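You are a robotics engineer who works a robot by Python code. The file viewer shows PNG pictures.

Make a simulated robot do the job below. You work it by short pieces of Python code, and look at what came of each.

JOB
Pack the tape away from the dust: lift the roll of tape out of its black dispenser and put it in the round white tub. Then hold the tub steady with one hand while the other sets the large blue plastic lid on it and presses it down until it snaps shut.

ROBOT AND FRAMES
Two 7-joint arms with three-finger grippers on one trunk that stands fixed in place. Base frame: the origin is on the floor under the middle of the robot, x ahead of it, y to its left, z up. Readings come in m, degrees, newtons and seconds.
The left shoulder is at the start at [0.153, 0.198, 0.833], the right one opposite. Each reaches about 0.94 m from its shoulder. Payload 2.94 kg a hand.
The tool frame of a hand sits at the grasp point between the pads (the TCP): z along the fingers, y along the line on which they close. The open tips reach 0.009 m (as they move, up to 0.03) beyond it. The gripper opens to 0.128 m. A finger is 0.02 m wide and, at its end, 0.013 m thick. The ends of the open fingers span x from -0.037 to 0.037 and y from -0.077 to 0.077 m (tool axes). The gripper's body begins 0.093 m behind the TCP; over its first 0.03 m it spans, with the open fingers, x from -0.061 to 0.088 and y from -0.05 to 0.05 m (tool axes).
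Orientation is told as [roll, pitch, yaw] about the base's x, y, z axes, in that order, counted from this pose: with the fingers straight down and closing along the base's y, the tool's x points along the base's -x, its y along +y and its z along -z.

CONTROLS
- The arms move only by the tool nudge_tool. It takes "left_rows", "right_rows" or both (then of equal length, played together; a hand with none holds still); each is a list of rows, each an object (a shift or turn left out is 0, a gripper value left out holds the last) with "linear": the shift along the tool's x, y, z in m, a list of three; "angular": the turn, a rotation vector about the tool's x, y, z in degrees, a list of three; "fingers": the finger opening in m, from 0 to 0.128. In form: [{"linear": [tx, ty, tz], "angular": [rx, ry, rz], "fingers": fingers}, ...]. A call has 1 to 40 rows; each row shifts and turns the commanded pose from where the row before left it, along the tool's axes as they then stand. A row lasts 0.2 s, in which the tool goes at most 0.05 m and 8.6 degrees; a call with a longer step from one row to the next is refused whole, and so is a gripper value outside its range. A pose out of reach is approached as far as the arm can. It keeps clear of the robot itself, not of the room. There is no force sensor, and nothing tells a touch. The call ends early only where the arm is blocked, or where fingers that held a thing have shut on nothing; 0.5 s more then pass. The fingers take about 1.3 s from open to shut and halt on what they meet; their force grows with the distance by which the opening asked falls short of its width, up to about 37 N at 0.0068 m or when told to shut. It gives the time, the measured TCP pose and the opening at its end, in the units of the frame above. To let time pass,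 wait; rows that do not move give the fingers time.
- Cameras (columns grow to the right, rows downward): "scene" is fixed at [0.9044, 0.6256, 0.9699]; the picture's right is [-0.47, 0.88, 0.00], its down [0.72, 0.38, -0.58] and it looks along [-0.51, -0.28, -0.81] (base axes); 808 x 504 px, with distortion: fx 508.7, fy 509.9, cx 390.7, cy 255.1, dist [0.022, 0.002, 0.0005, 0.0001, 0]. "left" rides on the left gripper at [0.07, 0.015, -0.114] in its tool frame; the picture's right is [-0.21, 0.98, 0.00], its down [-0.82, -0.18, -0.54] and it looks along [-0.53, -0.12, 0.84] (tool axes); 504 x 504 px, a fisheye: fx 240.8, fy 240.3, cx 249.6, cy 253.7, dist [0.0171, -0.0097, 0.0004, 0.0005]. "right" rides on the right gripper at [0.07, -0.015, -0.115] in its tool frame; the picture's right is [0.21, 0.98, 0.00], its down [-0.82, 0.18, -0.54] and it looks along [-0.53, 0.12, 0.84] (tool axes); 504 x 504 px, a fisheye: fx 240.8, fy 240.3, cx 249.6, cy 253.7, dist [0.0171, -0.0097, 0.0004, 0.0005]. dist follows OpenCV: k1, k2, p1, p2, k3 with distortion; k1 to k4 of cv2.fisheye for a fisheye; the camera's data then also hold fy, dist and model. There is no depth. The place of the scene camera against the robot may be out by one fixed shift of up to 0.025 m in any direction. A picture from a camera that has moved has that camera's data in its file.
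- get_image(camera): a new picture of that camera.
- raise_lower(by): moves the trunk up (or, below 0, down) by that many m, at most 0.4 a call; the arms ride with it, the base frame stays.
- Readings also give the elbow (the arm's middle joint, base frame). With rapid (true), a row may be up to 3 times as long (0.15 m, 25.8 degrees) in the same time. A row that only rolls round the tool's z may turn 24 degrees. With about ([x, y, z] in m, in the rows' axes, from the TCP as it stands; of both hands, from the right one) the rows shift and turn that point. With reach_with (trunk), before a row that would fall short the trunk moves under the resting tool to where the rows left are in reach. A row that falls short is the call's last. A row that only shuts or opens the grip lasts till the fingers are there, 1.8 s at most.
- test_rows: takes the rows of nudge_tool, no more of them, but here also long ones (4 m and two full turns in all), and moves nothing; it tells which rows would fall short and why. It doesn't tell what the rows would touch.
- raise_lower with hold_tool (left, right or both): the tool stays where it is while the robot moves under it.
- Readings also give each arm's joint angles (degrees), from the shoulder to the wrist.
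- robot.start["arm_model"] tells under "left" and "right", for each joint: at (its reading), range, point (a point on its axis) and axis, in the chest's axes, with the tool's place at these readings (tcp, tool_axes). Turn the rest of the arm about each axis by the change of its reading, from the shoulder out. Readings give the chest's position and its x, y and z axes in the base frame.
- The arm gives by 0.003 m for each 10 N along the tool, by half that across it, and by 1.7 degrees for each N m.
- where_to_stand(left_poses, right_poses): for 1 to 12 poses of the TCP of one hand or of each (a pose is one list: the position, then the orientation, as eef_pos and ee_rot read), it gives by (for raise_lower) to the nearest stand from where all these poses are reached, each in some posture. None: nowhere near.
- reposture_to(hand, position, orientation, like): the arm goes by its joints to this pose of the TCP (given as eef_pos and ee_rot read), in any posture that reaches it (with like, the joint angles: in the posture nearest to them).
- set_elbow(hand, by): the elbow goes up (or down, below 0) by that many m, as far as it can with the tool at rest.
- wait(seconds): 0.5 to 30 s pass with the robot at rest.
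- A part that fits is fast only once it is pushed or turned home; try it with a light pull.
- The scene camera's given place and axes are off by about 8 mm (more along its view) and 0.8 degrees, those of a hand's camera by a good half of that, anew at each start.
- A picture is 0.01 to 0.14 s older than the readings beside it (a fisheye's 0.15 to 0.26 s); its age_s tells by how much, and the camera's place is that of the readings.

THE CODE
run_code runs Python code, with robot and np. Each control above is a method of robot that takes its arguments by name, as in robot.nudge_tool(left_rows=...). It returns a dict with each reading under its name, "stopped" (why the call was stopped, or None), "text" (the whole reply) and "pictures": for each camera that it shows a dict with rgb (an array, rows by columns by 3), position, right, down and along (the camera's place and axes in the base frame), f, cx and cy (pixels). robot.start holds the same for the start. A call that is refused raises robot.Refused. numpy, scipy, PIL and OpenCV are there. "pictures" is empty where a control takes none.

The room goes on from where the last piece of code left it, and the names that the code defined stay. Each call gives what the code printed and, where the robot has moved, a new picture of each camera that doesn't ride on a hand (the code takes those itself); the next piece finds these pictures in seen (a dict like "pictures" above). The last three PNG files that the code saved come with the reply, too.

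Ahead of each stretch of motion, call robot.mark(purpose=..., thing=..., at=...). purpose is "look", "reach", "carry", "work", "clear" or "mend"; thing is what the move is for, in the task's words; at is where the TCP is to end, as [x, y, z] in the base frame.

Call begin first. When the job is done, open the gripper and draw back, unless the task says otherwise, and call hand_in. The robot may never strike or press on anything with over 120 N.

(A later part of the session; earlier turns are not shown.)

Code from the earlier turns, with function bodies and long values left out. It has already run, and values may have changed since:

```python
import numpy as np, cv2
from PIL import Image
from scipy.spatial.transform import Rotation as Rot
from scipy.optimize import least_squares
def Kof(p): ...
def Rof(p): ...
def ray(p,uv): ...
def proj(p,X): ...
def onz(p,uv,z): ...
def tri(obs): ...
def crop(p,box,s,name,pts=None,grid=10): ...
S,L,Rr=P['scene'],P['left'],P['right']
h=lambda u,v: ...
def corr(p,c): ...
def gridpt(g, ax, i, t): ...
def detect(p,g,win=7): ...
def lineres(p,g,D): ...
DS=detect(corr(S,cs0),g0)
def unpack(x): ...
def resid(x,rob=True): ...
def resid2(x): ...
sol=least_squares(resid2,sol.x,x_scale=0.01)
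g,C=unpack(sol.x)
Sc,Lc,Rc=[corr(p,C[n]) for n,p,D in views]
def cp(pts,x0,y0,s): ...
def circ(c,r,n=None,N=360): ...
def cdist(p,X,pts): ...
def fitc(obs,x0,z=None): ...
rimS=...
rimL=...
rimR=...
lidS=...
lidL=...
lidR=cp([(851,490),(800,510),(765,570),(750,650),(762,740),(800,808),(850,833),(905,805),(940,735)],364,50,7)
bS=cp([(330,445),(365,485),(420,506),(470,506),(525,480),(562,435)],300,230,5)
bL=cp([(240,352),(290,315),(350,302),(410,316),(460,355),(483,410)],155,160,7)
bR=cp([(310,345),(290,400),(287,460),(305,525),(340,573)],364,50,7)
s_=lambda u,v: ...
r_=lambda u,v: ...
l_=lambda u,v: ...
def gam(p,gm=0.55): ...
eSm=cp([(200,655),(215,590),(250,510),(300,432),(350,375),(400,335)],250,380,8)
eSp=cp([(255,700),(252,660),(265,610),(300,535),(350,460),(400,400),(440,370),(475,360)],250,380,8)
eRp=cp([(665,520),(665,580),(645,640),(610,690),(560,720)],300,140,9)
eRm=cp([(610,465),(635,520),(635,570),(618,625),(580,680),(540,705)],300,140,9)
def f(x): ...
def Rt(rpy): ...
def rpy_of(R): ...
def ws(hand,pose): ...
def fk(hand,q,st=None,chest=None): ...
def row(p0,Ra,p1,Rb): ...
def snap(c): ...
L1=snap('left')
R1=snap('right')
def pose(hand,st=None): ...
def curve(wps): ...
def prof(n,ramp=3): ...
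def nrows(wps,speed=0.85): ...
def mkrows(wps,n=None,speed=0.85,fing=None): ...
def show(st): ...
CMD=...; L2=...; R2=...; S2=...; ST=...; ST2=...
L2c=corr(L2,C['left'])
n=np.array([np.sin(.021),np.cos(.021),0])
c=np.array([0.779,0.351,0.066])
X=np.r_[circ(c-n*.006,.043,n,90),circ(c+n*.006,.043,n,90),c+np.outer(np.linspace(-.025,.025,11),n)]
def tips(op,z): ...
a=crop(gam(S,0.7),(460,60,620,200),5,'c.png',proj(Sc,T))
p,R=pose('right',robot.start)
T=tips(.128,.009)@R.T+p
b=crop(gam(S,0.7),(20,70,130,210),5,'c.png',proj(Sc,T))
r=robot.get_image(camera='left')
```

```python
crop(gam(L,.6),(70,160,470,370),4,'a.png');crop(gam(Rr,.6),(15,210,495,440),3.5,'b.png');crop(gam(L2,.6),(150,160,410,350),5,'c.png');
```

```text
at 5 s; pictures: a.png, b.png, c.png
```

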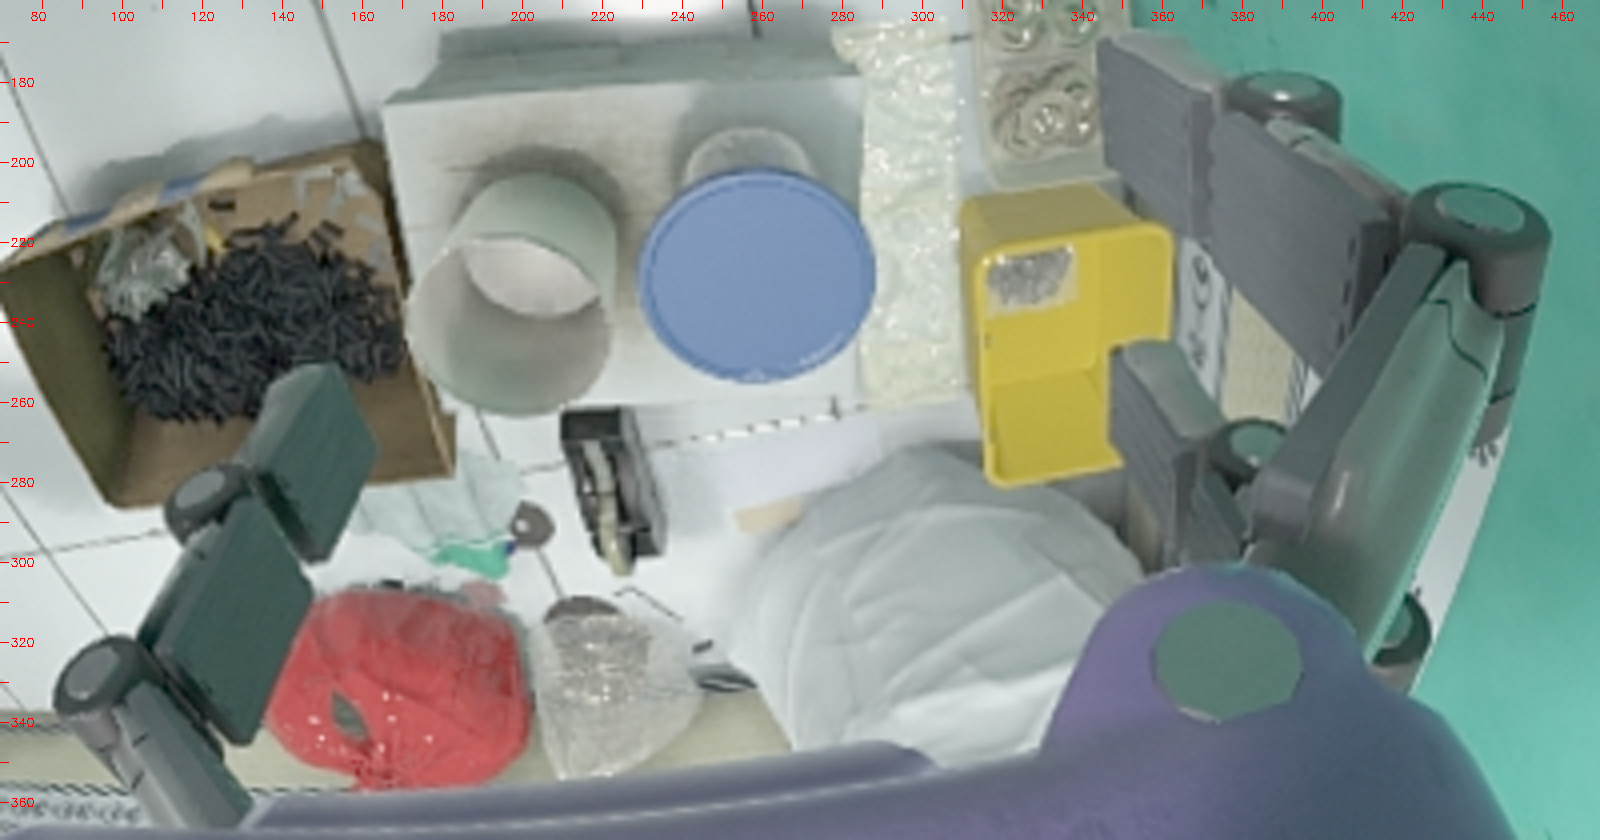

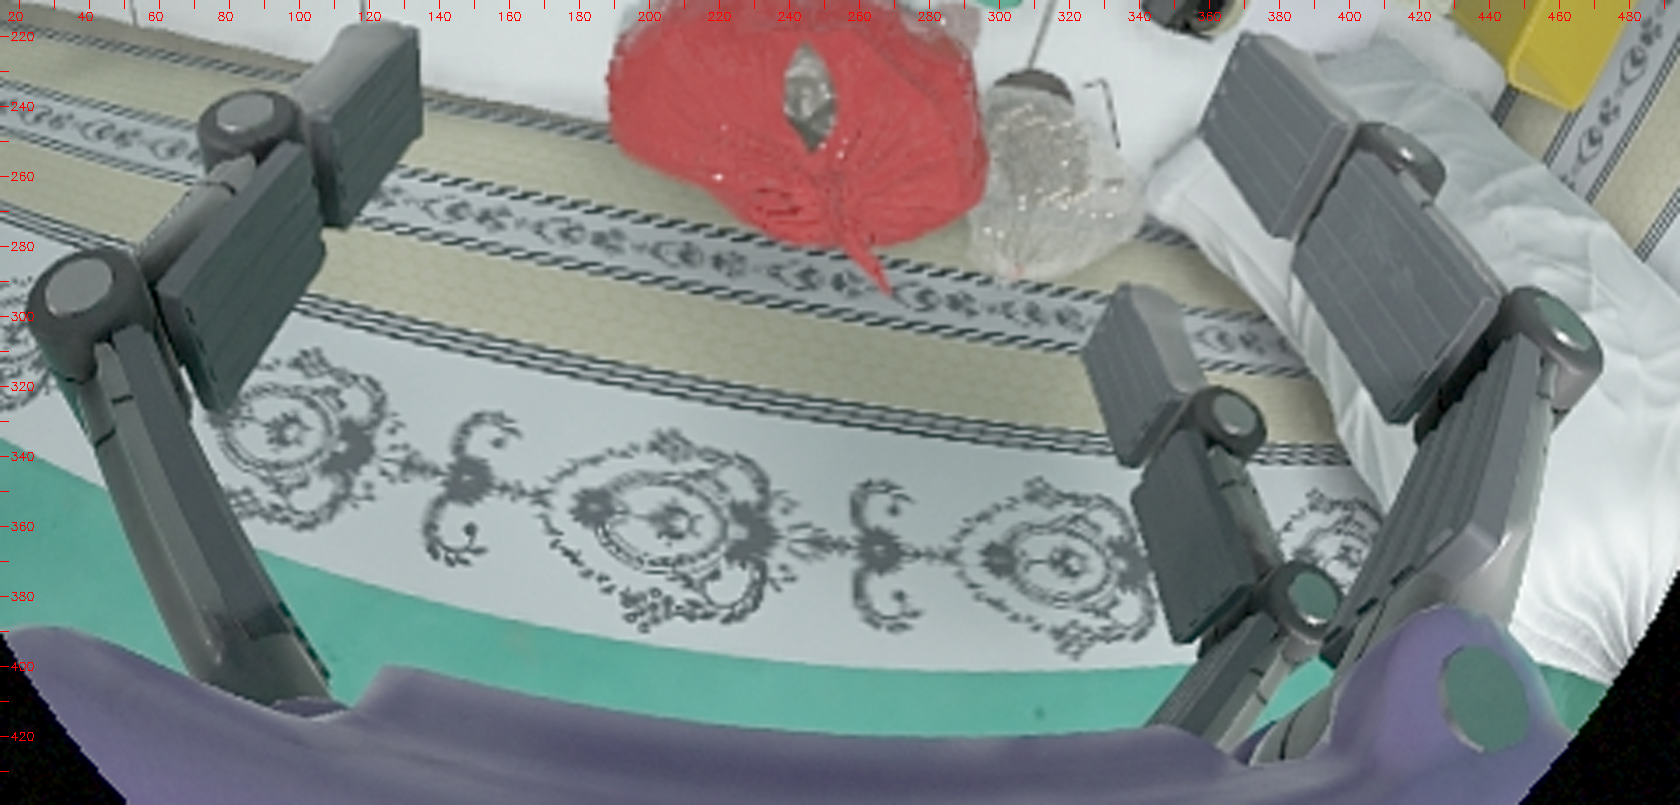

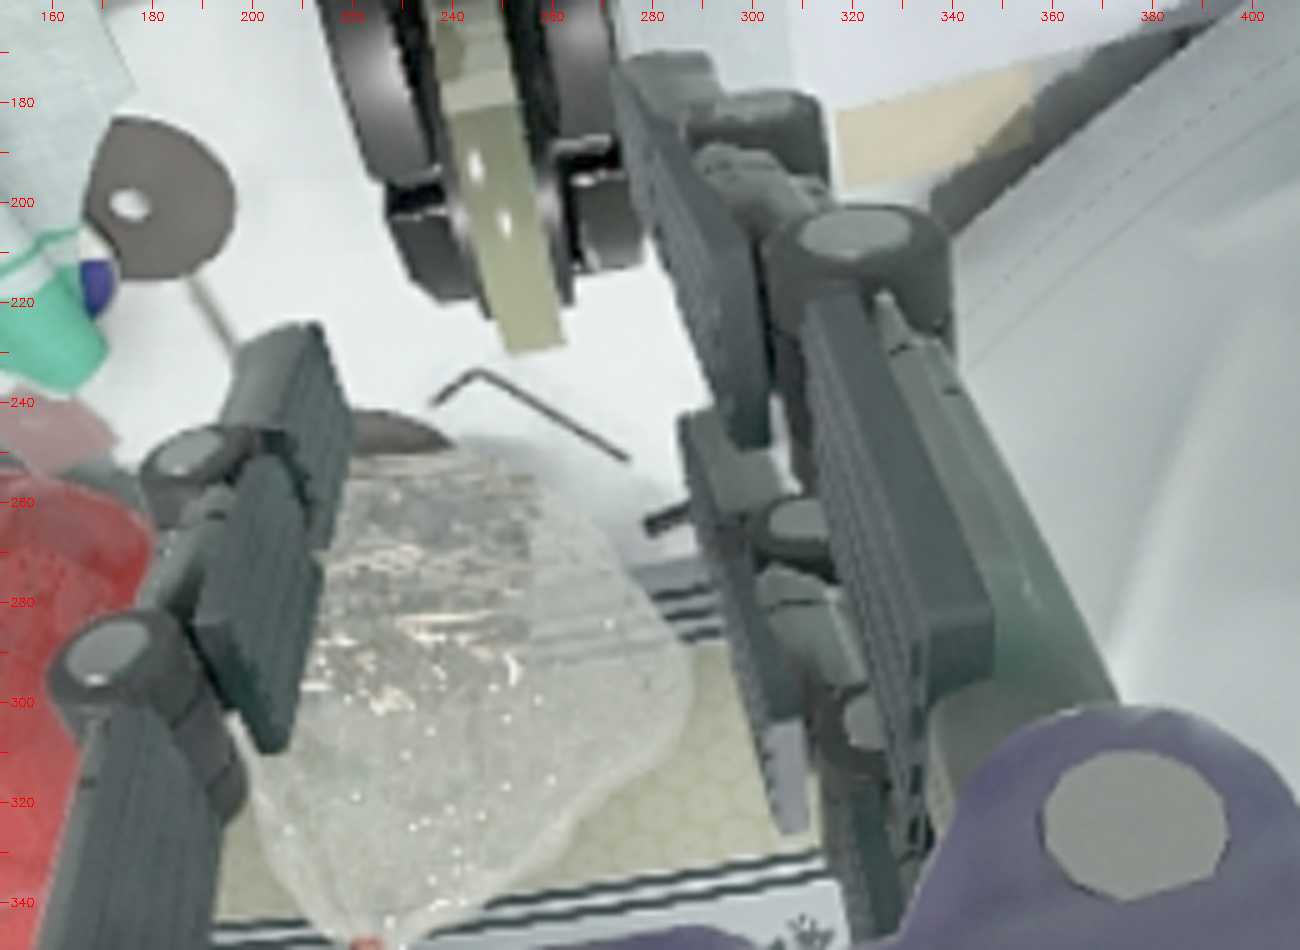

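```python
NOM={}
for hd,pic in(('left',L),('right',Rr)):
    p,R=pose(hd,robot.start); NOM[hd]=(np.array([0.07,0.015,-0.1142]) if hd=='left' else np.array([0.07,-0.015,-0.1146]),R.T@Rof(pic))
def toolpose(hd,pic,st=None,extra=()):
    R=Rof(pic)@NOM[hd][1].T; ps=[pic['position']-R@NOM[hd][0]]+[np.array(e) for e in extra]
    if st is not None:
        ps.append(np.array(st[hd+'_eef_pos'])); R=Rot.from_matrix([R,Rt(st[hd+'_ee_rot'])]).mean().as_matrix()
    return np.mean(ps,0),R
def handcam(hd,pic,tp,c=None):
    p,R=tp; q=dict(pic); q['position']=p+R@NOM[hd][0]; q['right'],q['down'],q['along']=(R@NOM[hd][1]).T
    return corr(q,C[hd] if c is None else c)
I3=(np.zeros(3),np.eye(3))
HV={'L0':('left',L,toolpose('left',L,robot.start)),'R0':('right',Rr,toolpose('right',Rr,robot.start)),
    'L1':('left',L1,toolpose('left',L1,None,[[0.3433,0.534,0.4929]])),'R2':('right',R2,toolpose('right',R2,ST2,[[0.7034,0.0171,0.4914]])),
    'L2':('left',L2,toolpose('left',L2,ST2))}
DD={k:detect(handcam(*v),g,win=4) for k,v in HV.items()}; DD['S']=DS
print({k:len(v) for k,v in DD.items()})
c1=lambda u,v,x0,y0,s:cp([(u,v)],x0,y0,s)[0]
TIES=[{'L0':(165.2,185.2),'R0':(408.3,61.8)},{'L0':(285,178.3),'S':(505.8,331)},{'R0':(373,136.3),'S':(311.8,328.6)},{'R0':(443.7,191.7),'S':(436.5,425.5),'L0':(282.5,258.5)},
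 {'S':h(481,886),'R0':r_(162,526),'L0':l_(317,918),'L2':c1(130,204,150,160,5)},
 {'R0':r_(268,835),'L0':c1(455,686,190,250,12),'L2':c1(480,372,150,160,5)},
 {'S':s_(585,178),'R0':r_(670,322),'L0':l_(438,772),'L2':c1(241,240,180,60,5)},
 {'S':s_(682,230),'R0':r_(738,345),'L2':c1(398,208,180,60,5)},
 {'S':h(575,702),'L0':h(367,558),'R0':h(720,315),'L2':h(168,290)}]
# features: kind, finger x, side, x sign, pixel
FE={'L0':((70,160,4),[('d',0,-1,1,203,491),('m',0,-1,1,97,674),('d',1,1,1,1282,88),('m',1,1,1,1480,209),('d',-1,1,1,1255,444),('b',0,1,1,1228,660),('t',0,-1,1,333,362),('t',0,-1,-1,380,445),('t',1,1,1,1097,37),('t',1,1,-1,1103,165),('t',-1,1,1,1110,350),('t',-1,1,-1,1110,440)]),
 'R0':((15,210,3.5),[('d',0,-1,1,246,114),('m',0,-1,1,79,287),('d',1,1,1,1403,147),('m',1,1,1,1557,320),('d',-1,1,1,1233,414),('m',-1,1,1,1313,596),('b',0,1,1,1484,699),('t',0,-1,1,418,27),('t',0,-1,-1,422,133),('t',1,1,1,1240,32),('t',1,1,-1,1198,132),('t',-1,1,1,1120,285),('t',-1,1,-1,1079,350)]),
 'L2':((150,160,5),[('d',0,-1,1,190,452),('m',0,-1,1,108,650),('d',1,1,1,755,100),('m',1,1,1,856,230),('t',0,-1,1,320,322),('t',0,-1,-1,357,430),('t',1,1,1,612,62),('t',-1,1,1,677,418)]),
 'S:L0':((460,0,6),[('d',0,-1,-1,141,490),('m',0,-1,-1,161,337),('d',-1,1,-1,805,782),('m',-1,1,-1,871,635),('m',1,1,-1,940,480),('b',0,1,-1,696,400),('t',0,-1,-1,168,629),('t',0,-1,1,203,580),('t',-1,1,-1,700,888)]),
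 'S:R0':((0,0,5),[('m',1,1,-1,340,612),('d',1,1,-1,421,737),('m',-1,1,-1,130,760)]),
 'S:L2':((250,380,8),[('d',0,-1,-1,190,148),('t',0,-1,-1,237,275),('t',0,-1,1,296,212)])}
# F: fx,w,dy_d,dz_d,dy_m,dz_m,bx,by,bz,dy_t,tw,zt0,zt2,wm
F0=np.array([.027,.011,.01,-.025,.012,-.055,.045,.03,-.09,0,.01,.009,.028,.011]); Fs=np.array([.0003,.003,.01,.02,.01,.02,.02,.02,.02,.002,.0005,.001,.01,.003])
def feat(F,k,kind,fi,sy,sx):
    op,zt=(.0457,F[12]) if k.endswith('L2') else (.128,F[11])
    if kind=='b': return [sx*F[6],F[7],F[8]]
    if kind=='t': return [fi*F[0]+sx*F[10],sy*(op/2+F[9]),zt]
    if kind=='d': return [fi*F[0]+sx*F[1],sy*(op/2+F[2]),zt+F[3]]
    return [fi*F[0]+sx*F[13],sy*(op/2+F[4]),zt+F[5]]
def build(x):
    g,C=unpack(x); F=x[22:36]; cams={'S':corr(S,C['scene'])}; tps={}
    for i,(k,(hd,pic,(p,R))) in enumerate(HV.items()):
        d=x[36+6*i:42+6*i]; tps[k]=(p+d[:3],R@cv2.Rodrigues(d[3:])[0]); cams[k]=handcam(hd,pic,tps[k],C[hd])
    return g,C,F,cams,tps
def res3(x,verbose=False):
    g,C,F,cams,tps=build(x); r=[]
    for k,D in DD.items():
        if len(D)<3: continue
        e=lineres(cams[k],g,D)
        if verbose: print(k,'lines',np.median(np.abs(e)))
        r.append(np.sign(e)*np.sqrt(2*0.3**2*np.log1p(e**2/(2*0.3**2)))/0.6)
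    for t in TIES:
        X,e=tri([(cams[k],uv) for k,uv in t.items()])
        if verbose: print(X,[a.tolist() for a in e])
        for k,uv in t.items(): r.append((proj(cams[k],X)[0]-uv)/0.6)
    for k,(o,fs) in FE.items():
        X=np.array([feat(F,k,*f[:4]) for f in fs]); uv=cp([f[4:] for f in fs],*o); p,R=tps[k.split(':')[-1]]
        e=proj(cams[k.split(':')[0]],X@R.T+p)-uv
        if verbose: print(k,np.round(e,1).tolist())
        r.append((e/np.array([1. if f[0]=='t' else .5 for f in fs])[:,None]).ravel())
    r.append(C['scene']/np.r_[[0.018]*3,[np.radians(0.6)]*3])
    for n in('left','right'): r.append(C[n]/np.r_[.004,.004,.008,[np.radians(0.4)]*3])
    r.append((F-F0)/Fs); r.append(x[36:]/np.tile([.0005]*3+[np.radians(.06)]*3,len(HV))); r.append([(x[3]-0.3)/0.001,x[2]/0.01])
    return np.concatenate(r)
xs=least_squares(res3,np.r_[sol.x,F0,np.zeros(6*len(HV))],x_scale=0.01,max_nfev=40).x
res3(xs,True); g,C,F,cams,tps=build(xs); Sc=cams['S']
print(g,'\nF',F)
for hd in('left','right'): print(hd,handcam(hd,L,I3)['position'],np.degrees(C[hd][3:]))
print(Sc['position']-S['position']); print({k:v[0] for k,v in tps.items()})
```

```text
{'L0': 278, 'R0': 196, 'L1': 272, 'R2': 173, 'L2': 62, 'S': 564}
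L0 lines 0.06250157771439571
R0 lines 0.1112020893051747
L1 lines 0.07746226570371365
R2 lines 0.09949991949939874
L2 lines 0.42697666240514465
S lines 0.057818534503962724
[0.3757 0.3233 0.1213] [[0.2, 0.1], [-0.0, -0.2]]
[0.4278 0.6045 0.122 ] [[-0.1, 0.0], [0.1, 0.0]]
[0.5955 0.2825 0.1245] [[-0.1, 0.1], [0.1, -0.1]]
[0.6475 0.5642 0.1253] [[-0.3, 0.1], [-0.1, -0.6], [0.3, -0.0]]
[ 0.8105  0.2445 -0.0002] [[-0.6, -0.2], [0.1, -0.1], [0.4, -0.1], [-0.3, -0.1]]
[0.9114 0.3214 0.0001] [[0.2, 0.6], [-0.3, -0.5], [0.1, 0.2]]
[0.6882 0.3569 0.0613] [[-0.3, 0.0], [0.1, -0.2], [0.2, -0.0], [0.0, 0.3]]
[0.6883 0.3832 0.0616] [[-0.3, 0.2], [0.1, 0.1], [-0.3, -0.8]]
[0.6543 0.2671 0.1244] [[-0.3, -0.2], [0.0, 0.0], [-0.0, 0.4], [-0.1, -1.4]]
L0 [[-0.1, -0.1], [-0.7, -0.6], [0.3, -0.3], [-0.2, 0.1], [0.6, 0.0], [-0.1, -0.2], [1.2, 0.4], [0.5, 1.8], [0.1, 0.6], [0.7, -0.9], [0.1, -0.4], [-0.1, -0.7]]
R0 [[0.0, -0.2], [0.3, 0.1], [0.3, -0.4], [0.9, 0.6], [-0.4, -0.3], [-0.7, -0.1], [0.0, 0.1], [0.0, 0.3], [0.1, -0.8], [0.2, -0.7], [-0.9, -0.5], [-0.4, -0.9], [0.3, 0.8]]
L2 [[0.3, -0.0], [0.3, -0.2], [-0.4, 1.4], [-0.4, 0.1], [0.1, -0.5], [0.3, 0.6], [0.2, 0.5], [0.3, -0.9]]
S:L0 [[-0.7, 0.2], [-0.5, 0.4], [0.3, 0.5], [0.4, 0.3], [0.8, -0.0], [0.4, -0.5], [-0.1, 0.2], [-0.6, 0.2], [-0.1, 0.0]]
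S:R0 [[-0.1, -0.2], [-0.3, -0.7], [0.3, 0.3]]
S:L2 [[0.1, -0.1], [-0.1, -0.4], [-0.1, -0.8]]
[0.4495 0.2498 0.0003 0.3002] 
F [ 0.0271  0.011   0.0131 -0.0331  0.0139 -0.0695  0.0387  0.0332 -0.0998
  0.001   0.0098  0.0071  0.0284  0.0111]
left [ 0.0769  0.0167 -0.1264] [-0.2204  0.239   0.4955]
right [ 0.0723 -0.0118 -0.1087] [ 0.177  -0.1587  0.3945]
[ 0.0125 -0.0019  0.01  ]
{'L0': array([0.3435, 0.535 , 0.5428]), 'R0': array([0.7041, 0.0162, 0.5413]), 'L1': array([0.3432, 0.5349, 0.4932]), 'R2': array([0.7038, 0.0163, 0.4914]), 'L2': array([0.7412, 0.3538, 0.1702])}
at 5 s; pictures: none, as the robot has not moved
```

```python
Lc,Rc,L2c=cams['L0'],cams['R0'],cams['L2']
eLm=cp([(447,120),(465,210),(490,300),(508,354)],150,160,5); eLp=cp([(520,110),(535,200),(553,290),(566,343)],150,160,5)
def f(x):
    n=np.array([np.sin(x[5]),np.cos(x[5]),0]); m=circ(x[:3]-n*x[4]/2,x[3],n); pl=circ(x[:3]+n*x[4]/2,x[3],n)
    top=proj(L2c,m)[:,1].max()-eLm[-1,1]
    return np.r_[cdist(Sc,m,eSm),cdist(Sc,pl,eSp),cdist(Rc,pl,eRp),cdist(Rc,m,eRm),cdist(L2c,m,eLm),cdist(L2c,pl,eLp),top,(x[5]-.021)/.01]
s=least_squares(f,[.7765,.3547,.067,.043,.012,0.02],x_scale=.001); print(s.x,np.abs(s.fun).mean())
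print('axle+',tri([(Sc,s_(410,555)),(L2c,c1(585,160,150,160,5))]))
print('axle-',tri([(Rc,r_(530,578)),(L2c,c1(420,200,150,160,5))]))
print('rim',fitc([(Sc,rimS),(Lc,rimL),(Rc,rimR)],[.47,.38,.22,.055]))
print('lid',fitc([(Sc,lidS),(Lc,lidL),(Rc,lidR)],[.48,.53,.22,.06]))
print('base',fitc([(Sc,bS),(Lc,bL),(Rc,bR)],[.47,.38,.12,.05]))
# +y wall top edge profile
for uv in [(635,320),(590,375),(545,440),(500,505),(462,555),(435,610),(390,680),(345,770),(315,835)]:
    d=ray(Sc,s_(*uv)); print(Sc['position']+d*(0.381-Sc['position'][1])/d[1])
```

```text
[0.7763 0.3546 0.0677 0.0407 0.012  0.0343] 0.42436856785146865
axle+ (array([0.7778, 0.3713, 0.0721]), [array([-0.3, -0.1]), array([ 0.4, -0.3])])
axle- (array([0.7765, 0.3365, 0.0735]), [array([0.1, 0.2]), array([-0.5, -0.5])])
rim (array([0.4905, 0.3895, 0.2319, 0.0566]), np.float64(0.6305512982988987))
lid (array([0.485 , 0.525 , 0.245 , 0.0599]), np.float64(0.4944411119716132))
base (array([0.4903, 0.3892, 0.1262, 0.0492]), np.float64(0.4820233955768273))
[0.7067 0.381  0.0464]
[0.7239 0.381  0.0555]
[0.7414 0.381  0.0597]
[0.7585 0.381  0.0639]
[0.772  0.381  0.0694]
[0.7835 0.381  0.0649]
[0.8    0.381  0.0667]
[0.8185 0.381  0.06  ]
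[0.8313 0.381  0.0534]
at 5 s; pictures: none, as the robot has not moved
```

```python
Rg=Rt([0,-20,-1.4]); pg=np.array([0.7765,0.3546,0.0677])-0.0425*Rg[:,2]
cur=(np.array([0.7413,0.3536,0.1693]),CMD['left'][1])
rows,ps,Rs=mkrows([cur,(pg,Rg)],n=5,fing=[(0,0.038)])
rows.append({'fingers':0.0})
robot.mark(purpose='reach',thing='roll of tape',at=pg.tolist())
ST=robot.nudge_tool(left_rows=rows); show(ST); CMD['left']=(pg,Rg); print(pg)
L3=snap('left');R3=snap('right');S3=snap('scene')
crop(gam(L3,.7),(100,60,400,360),3,'a.png',grid=0);crop(gam(R3,.6),(320,120,460,240),7,'b.png');
```

```text
stopped None t 6.9 chest [0.1525, -0.0011, 0.8044]
left [0.7625, 0.3526, 0.1063] [-0.1, -19.8, -1.3] 0.0192 [75.8, 40.2, -29.2, 34.1, 53.2, -38.3, -1.2] [0.4043, 0.3325, 0.5247]
right [0.7034, 0.0151, 0.4926] [0.0, 0.1, 0.0] 0.1279 [115.8, 44.8, -63.0, 87.9, -104.6, 94.9, -113.2] [0.5417, -0.279, 0.7114]
[0.762  0.355  0.1076]
at 8 s; pictures: scene, a.png, b.png
```

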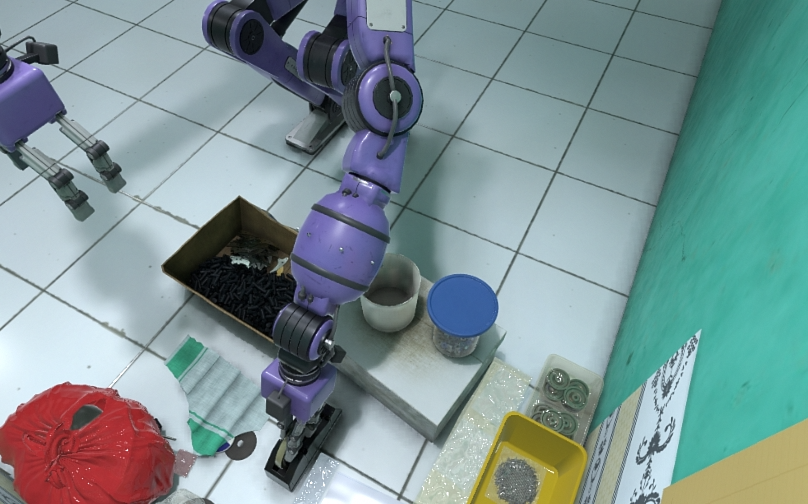

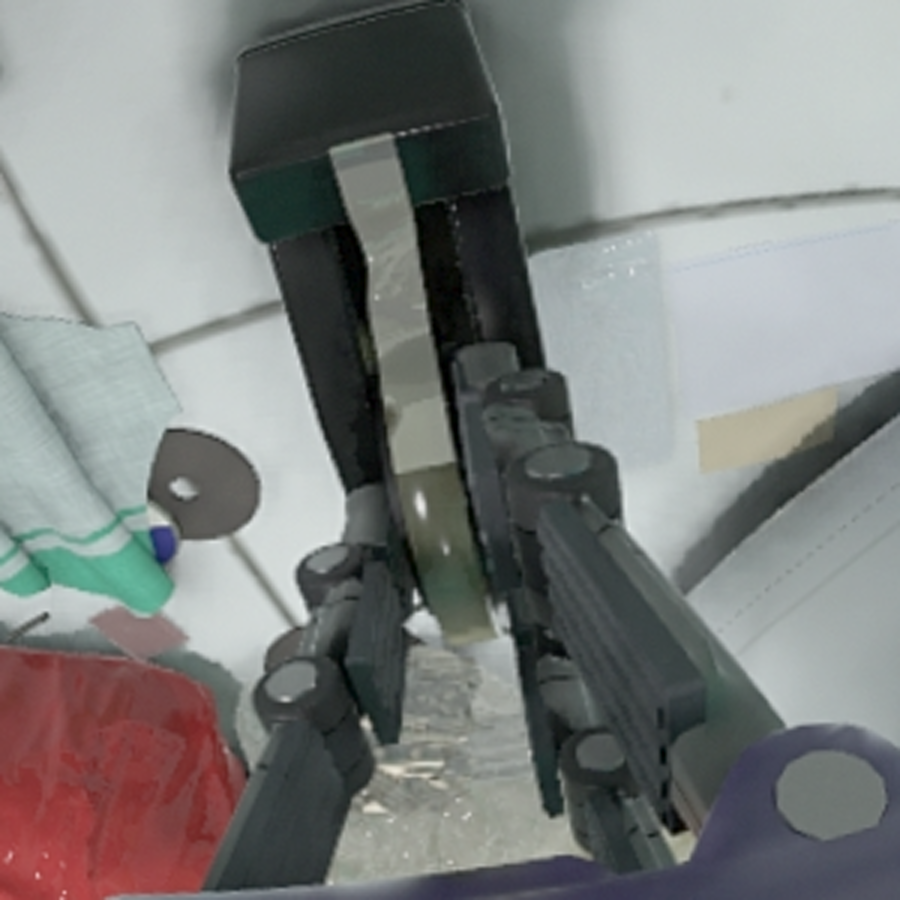

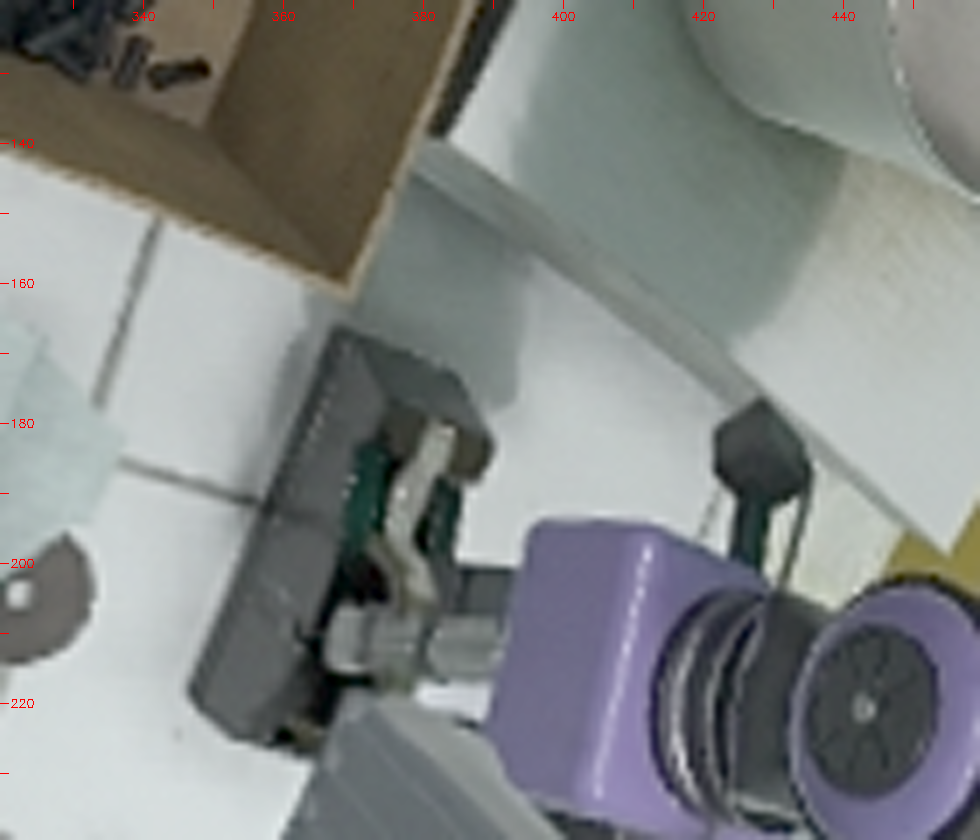

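```python
robot.mark(purpose='carry',thing='roll of tape',at=[0.491,0.384,0.21])
up=pg+[0,0,0.085]
rows,ps,Rs=mkrows([CMD['left'],(up,Rg)],n=7)
ST=robot.nudge_tool(left_rows=rows); show(ST); CMD['left']=(up,Rg); print(up)
L4=snap('left');R4=snap('right');S4=snap('scene');ST4=ST
crop(gam(L4,.7),(100,20,400,320),3,'a.png',grid=0);crop(gam(R4,.6),(330,140,470,260),7,'b.png');crop(gam(S4,.6),(230,380,370,504),7,'c.png');
```

```text
stopped None t 9.3 chest [0.1526, -0.0011, 0.8048]
left [0.763, 0.3522, 0.1929] [-0.3, -19.8, -1.3] 0.0192 [69.6, 51.5, -29.2, 60.9, 49.3, -50.8, 14.7] [0.3766, 0.4034, 0.5498]
right [0.7034, 0.0151, 0.4925] [0.0, 0.1, 0.0] 0.1279 [115.8, 44.8, -63.0, 87.9, -104.6, 94.8, -113.2] [0.5417, -0.279, 0.7114]
[0.762  0.355  0.1926]
at 9 s; pictures: scene, a.png, b.png, c.png
```

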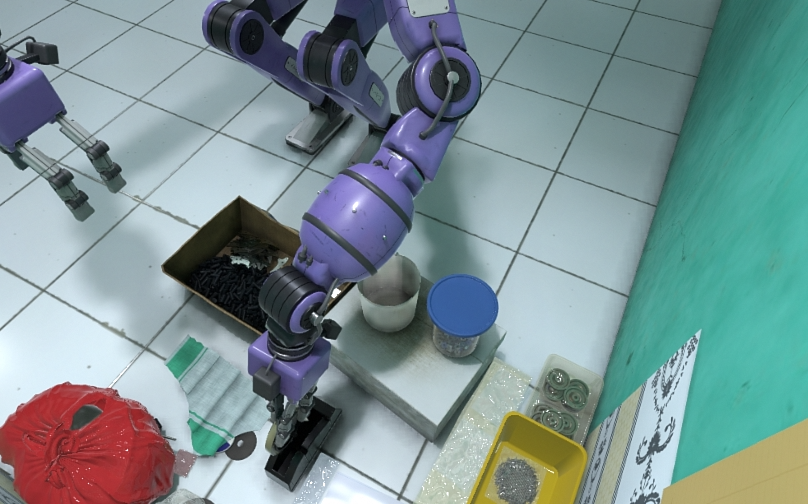

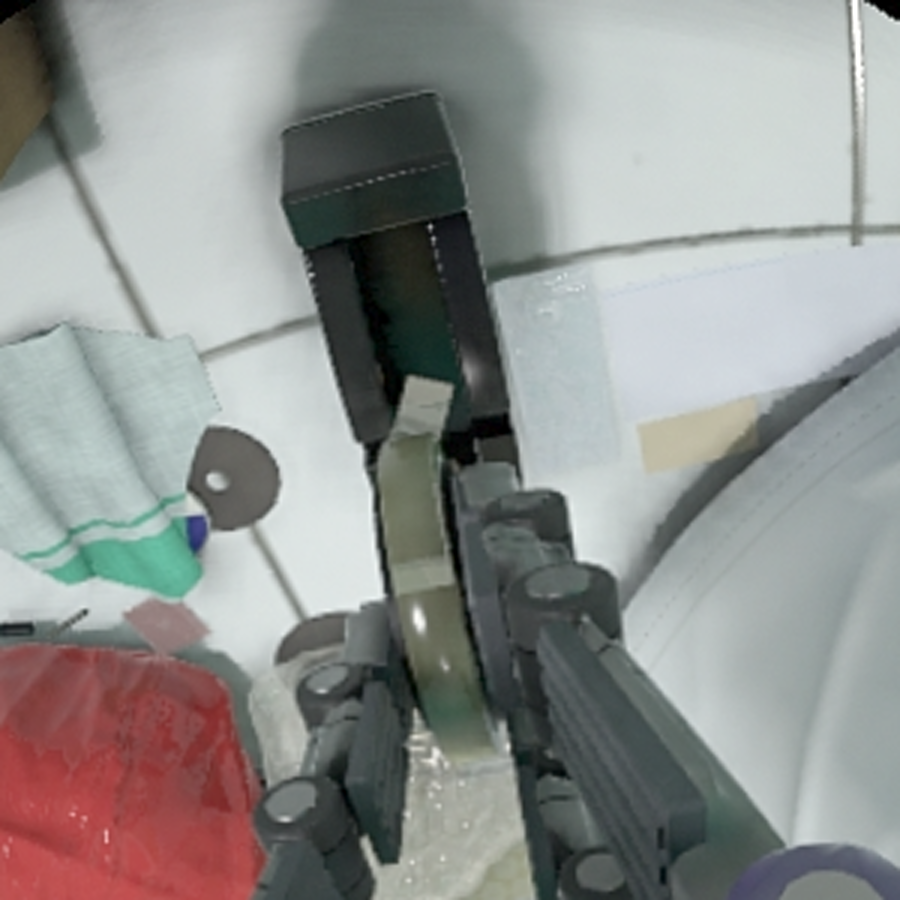

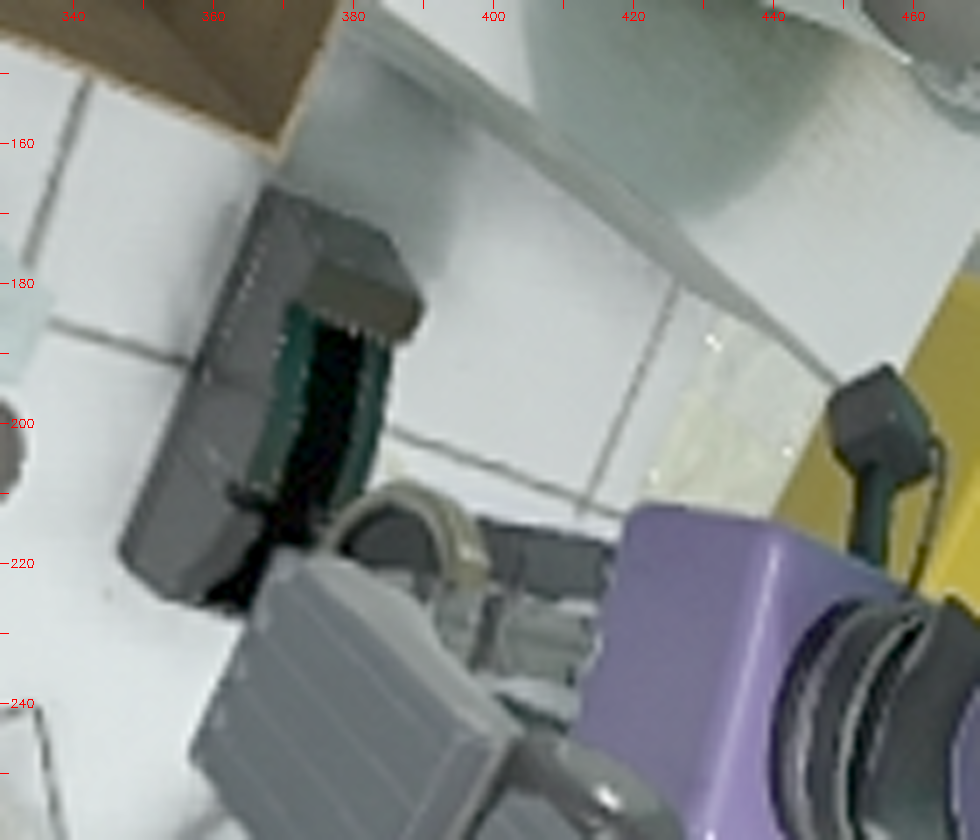

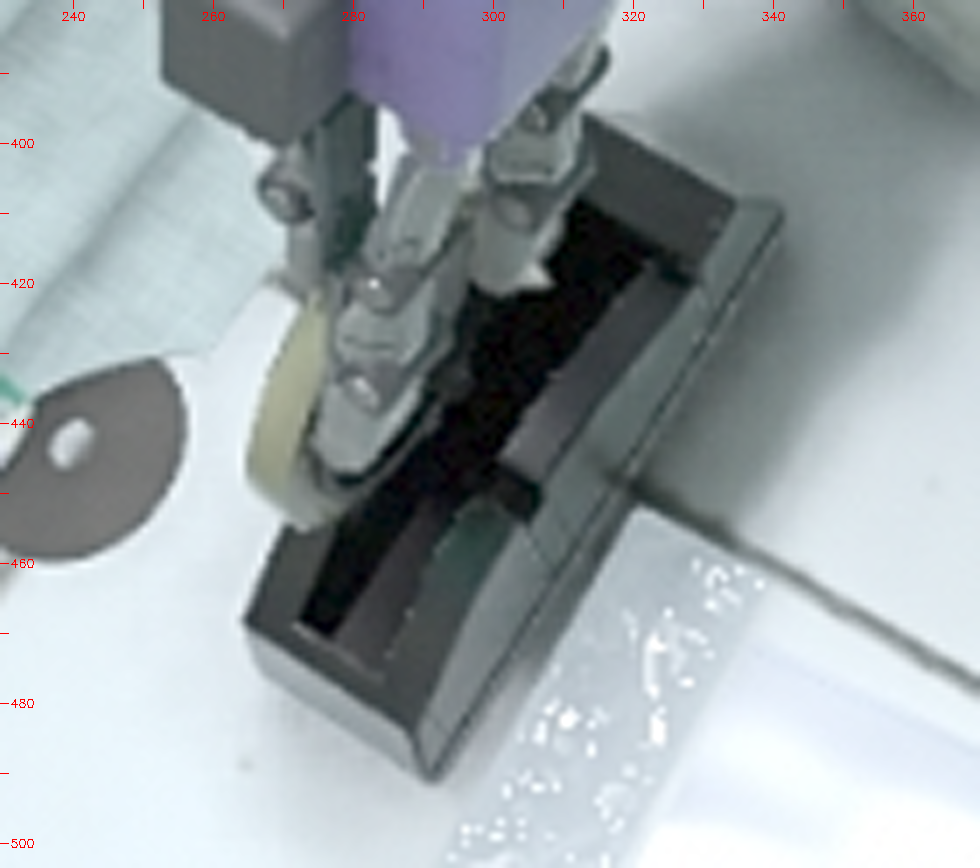

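```python
tp4=toolpose('left',L4,ST4); print(tp4[0],toolpose('left',L3)[0])
cur=(np.array([0.7626,0.3529,0.1926]),Rg)
YAW=30; Rv=Rt([0,0,YAW]); tub=np.array([0.4904,0.3894,0.])
above=tub+[0,0,0.352]-0.005*Rv[:,1]
rows,ps,Rs=mkrows([cur,([0.715,0.358,0.31],Rt([0,-14,8])),([0.60,0.374,0.372],Rt([0,-6,20])),(above,Rv)],speed=0.8)
print(ps)
t=robot.test_rows(left_rows=rows+[{'linear':[0,0,0.15]}])['text'];print(t)
if 'every row' in t:
    ST=robot.nudge_tool(left_rows=rows); show(ST); CMD['left']=(above,Rv); print(above)
    L5=snap('left');R5=snap('right');S5=snap('scene');ST5=ST
    crop(gam(L5,.8),(0,0,504,504),2,'a.png',grid=0);crop(gam(R5,.7),(384,60,504,200),7,'b.png');crop(gam(S5,.8),(320,170,510,370),5,'c.png');
```

```text
[0.7625 0.3527 0.194 ] [0.7625 0.3542 0.1076]
[[0.7626 0.3529 0.1926]
 [0.7611 0.3529 0.2035]
 [0.7562 0.3533 0.2268]
 [0.7442 0.3546 0.2615]
 [0.726  0.3567 0.2952]
 [0.7012 0.3598 0.3243]
 [0.6707 0.3642 0.3473]
 [0.6367 0.3691 0.3644]
 [0.5995 0.3741 0.372 ]
 [0.5614 0.3784 0.3703]
 [0.5255 0.382  0.3639]
 [0.503  0.3842 0.3564]
 [0.4929 0.3851 0.352 ]]
every row is in reach
stopped None t 12.3 chest [0.1525, -0.0011, 0.8046]
left [0.4941, 0.3858, 0.3491] [0.2, 0.1, 29.6] 0.0192 [25.7, 79.6, -1.1, 117.0, 65.8, -75.8, 64.9] [0.2147, 0.5479, 0.684]
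right [0.7034, 0.0151, 0.4925] [0.0, 0.1, 0.0] 0.1279 [115.8, 44.8, -63.0, 87.9, -104.6, 94.8, -113.2] [0.5417, -0.279, 0.7114]
[0.4929 0.3851 0.352 ]
at 12 s; pictures: scene, a.png, b.png, c.png
```

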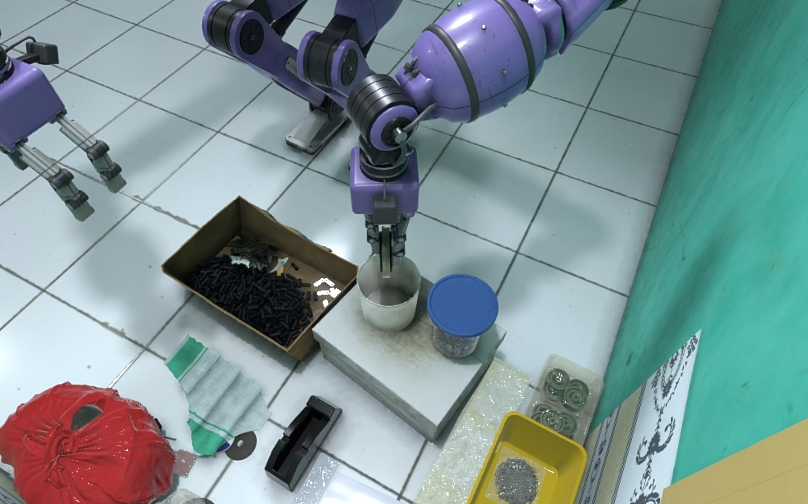

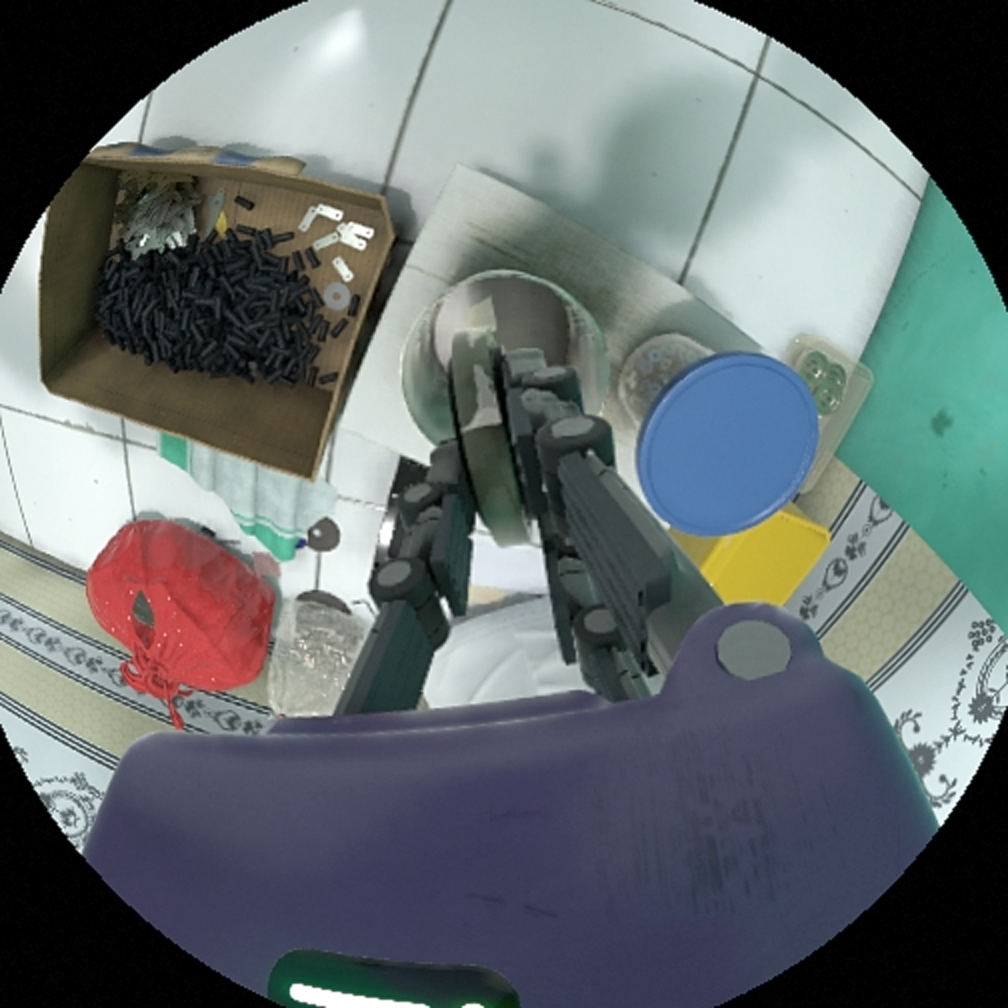

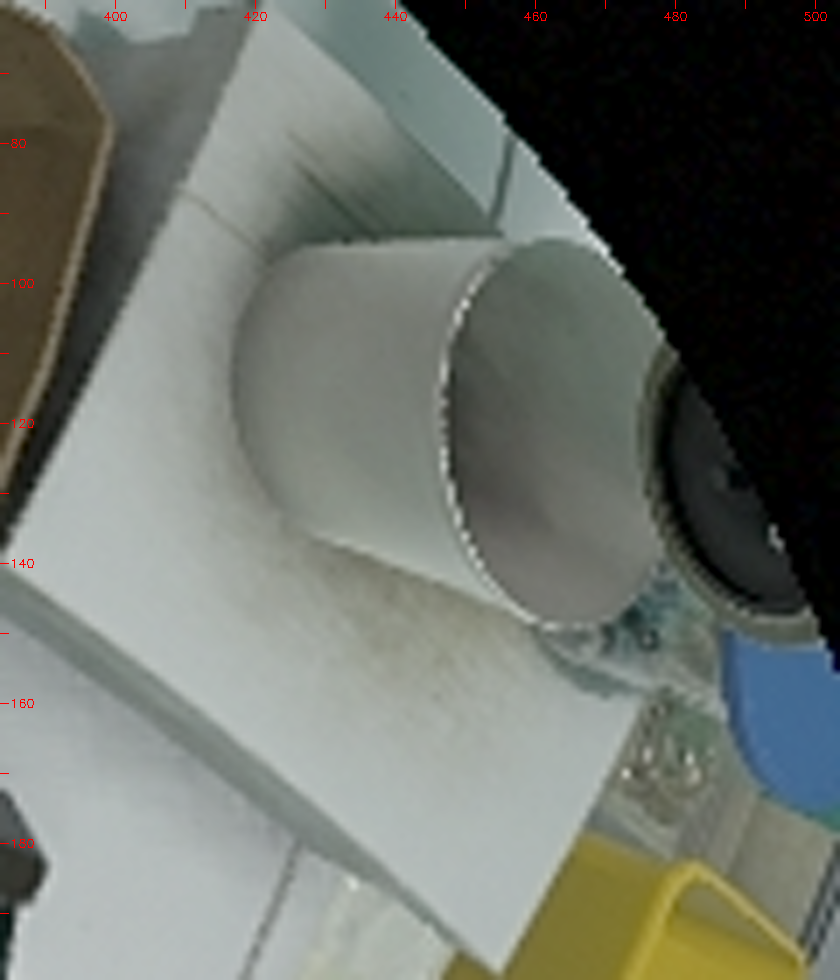

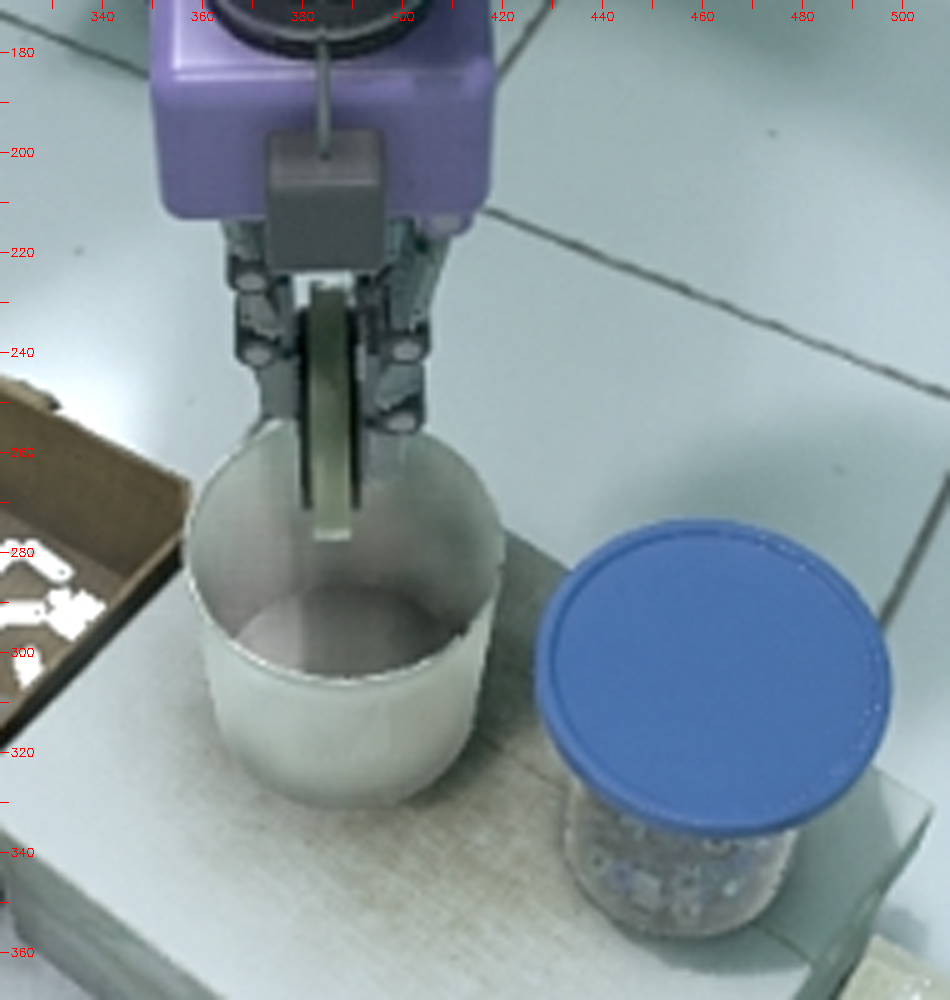

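```python
HV['L5']=('left',L5,toolpose('left',L5,ST5)); DD['L5']=detect(handcam(*HV['L5']),g,win=4)
TIES[0]['L5']=h(458,163); TIES[4]['L5']=h(315,535); TIES[8]['L5']=h(314,477)
xs=least_squares(res3,np.r_[xs,np.zeros(6)],x_scale=0.01,max_nfev=30).x
g,C,F,cams,tps=build(xs); Sc=cams['S']; Lc,Rc,L5c,R2c=cams['L0'],cams['R0'],cams['L5'],cams['R2']
print(g,HV['L5'][2][0],tps['L5'][0],rpy_of(tps['L5'][1]),len(DD['L5']),np.median(np.abs(lineres(L5c,g,DD['L5']))))
for hd in('left','right'): print(hd,handcam(hd,L,I3)['position'],np.degrees(C[hd][3:]))
p,R=tps['L5']; rc=p+R[:,2]*0.0425
X=np.r_[circ([0.4905,0.3895,0.2319],.0566,N=90),circ([0.485,0.525,0.245],.0599,N=90),circ(rc+R[:,1]*.006,.042,R[:,1],60),circ(rc-R[:,1]*.006,.042,R[:,1],60)]
crop(gam(L5,.8),(190,120,320,285),7,'a.png',proj(L5c,X));crop(gam(L5,.8),(300,155,420,275),8,'b.png',proj(L5c,X));crop(gam(R5,.7),(404,70,504,180),9,'c.png',proj(R2c,X));
```

```text
[0.4495 0.2499 0.0001 0.3003] [0.4936 0.3856 0.3498] [0.4935 0.3855 0.3498] [ 0.2477  0.1676 29.7954] 76 0.09547145140626706
left [ 0.077   0.0167 -0.1265] [-0.2141  0.2622  0.4803]
right [ 0.0723 -0.0118 -0.1087] [ 0.1739 -0.1662  0.4008]
at 12 s; pictures: a.png, b.png, c.png
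```

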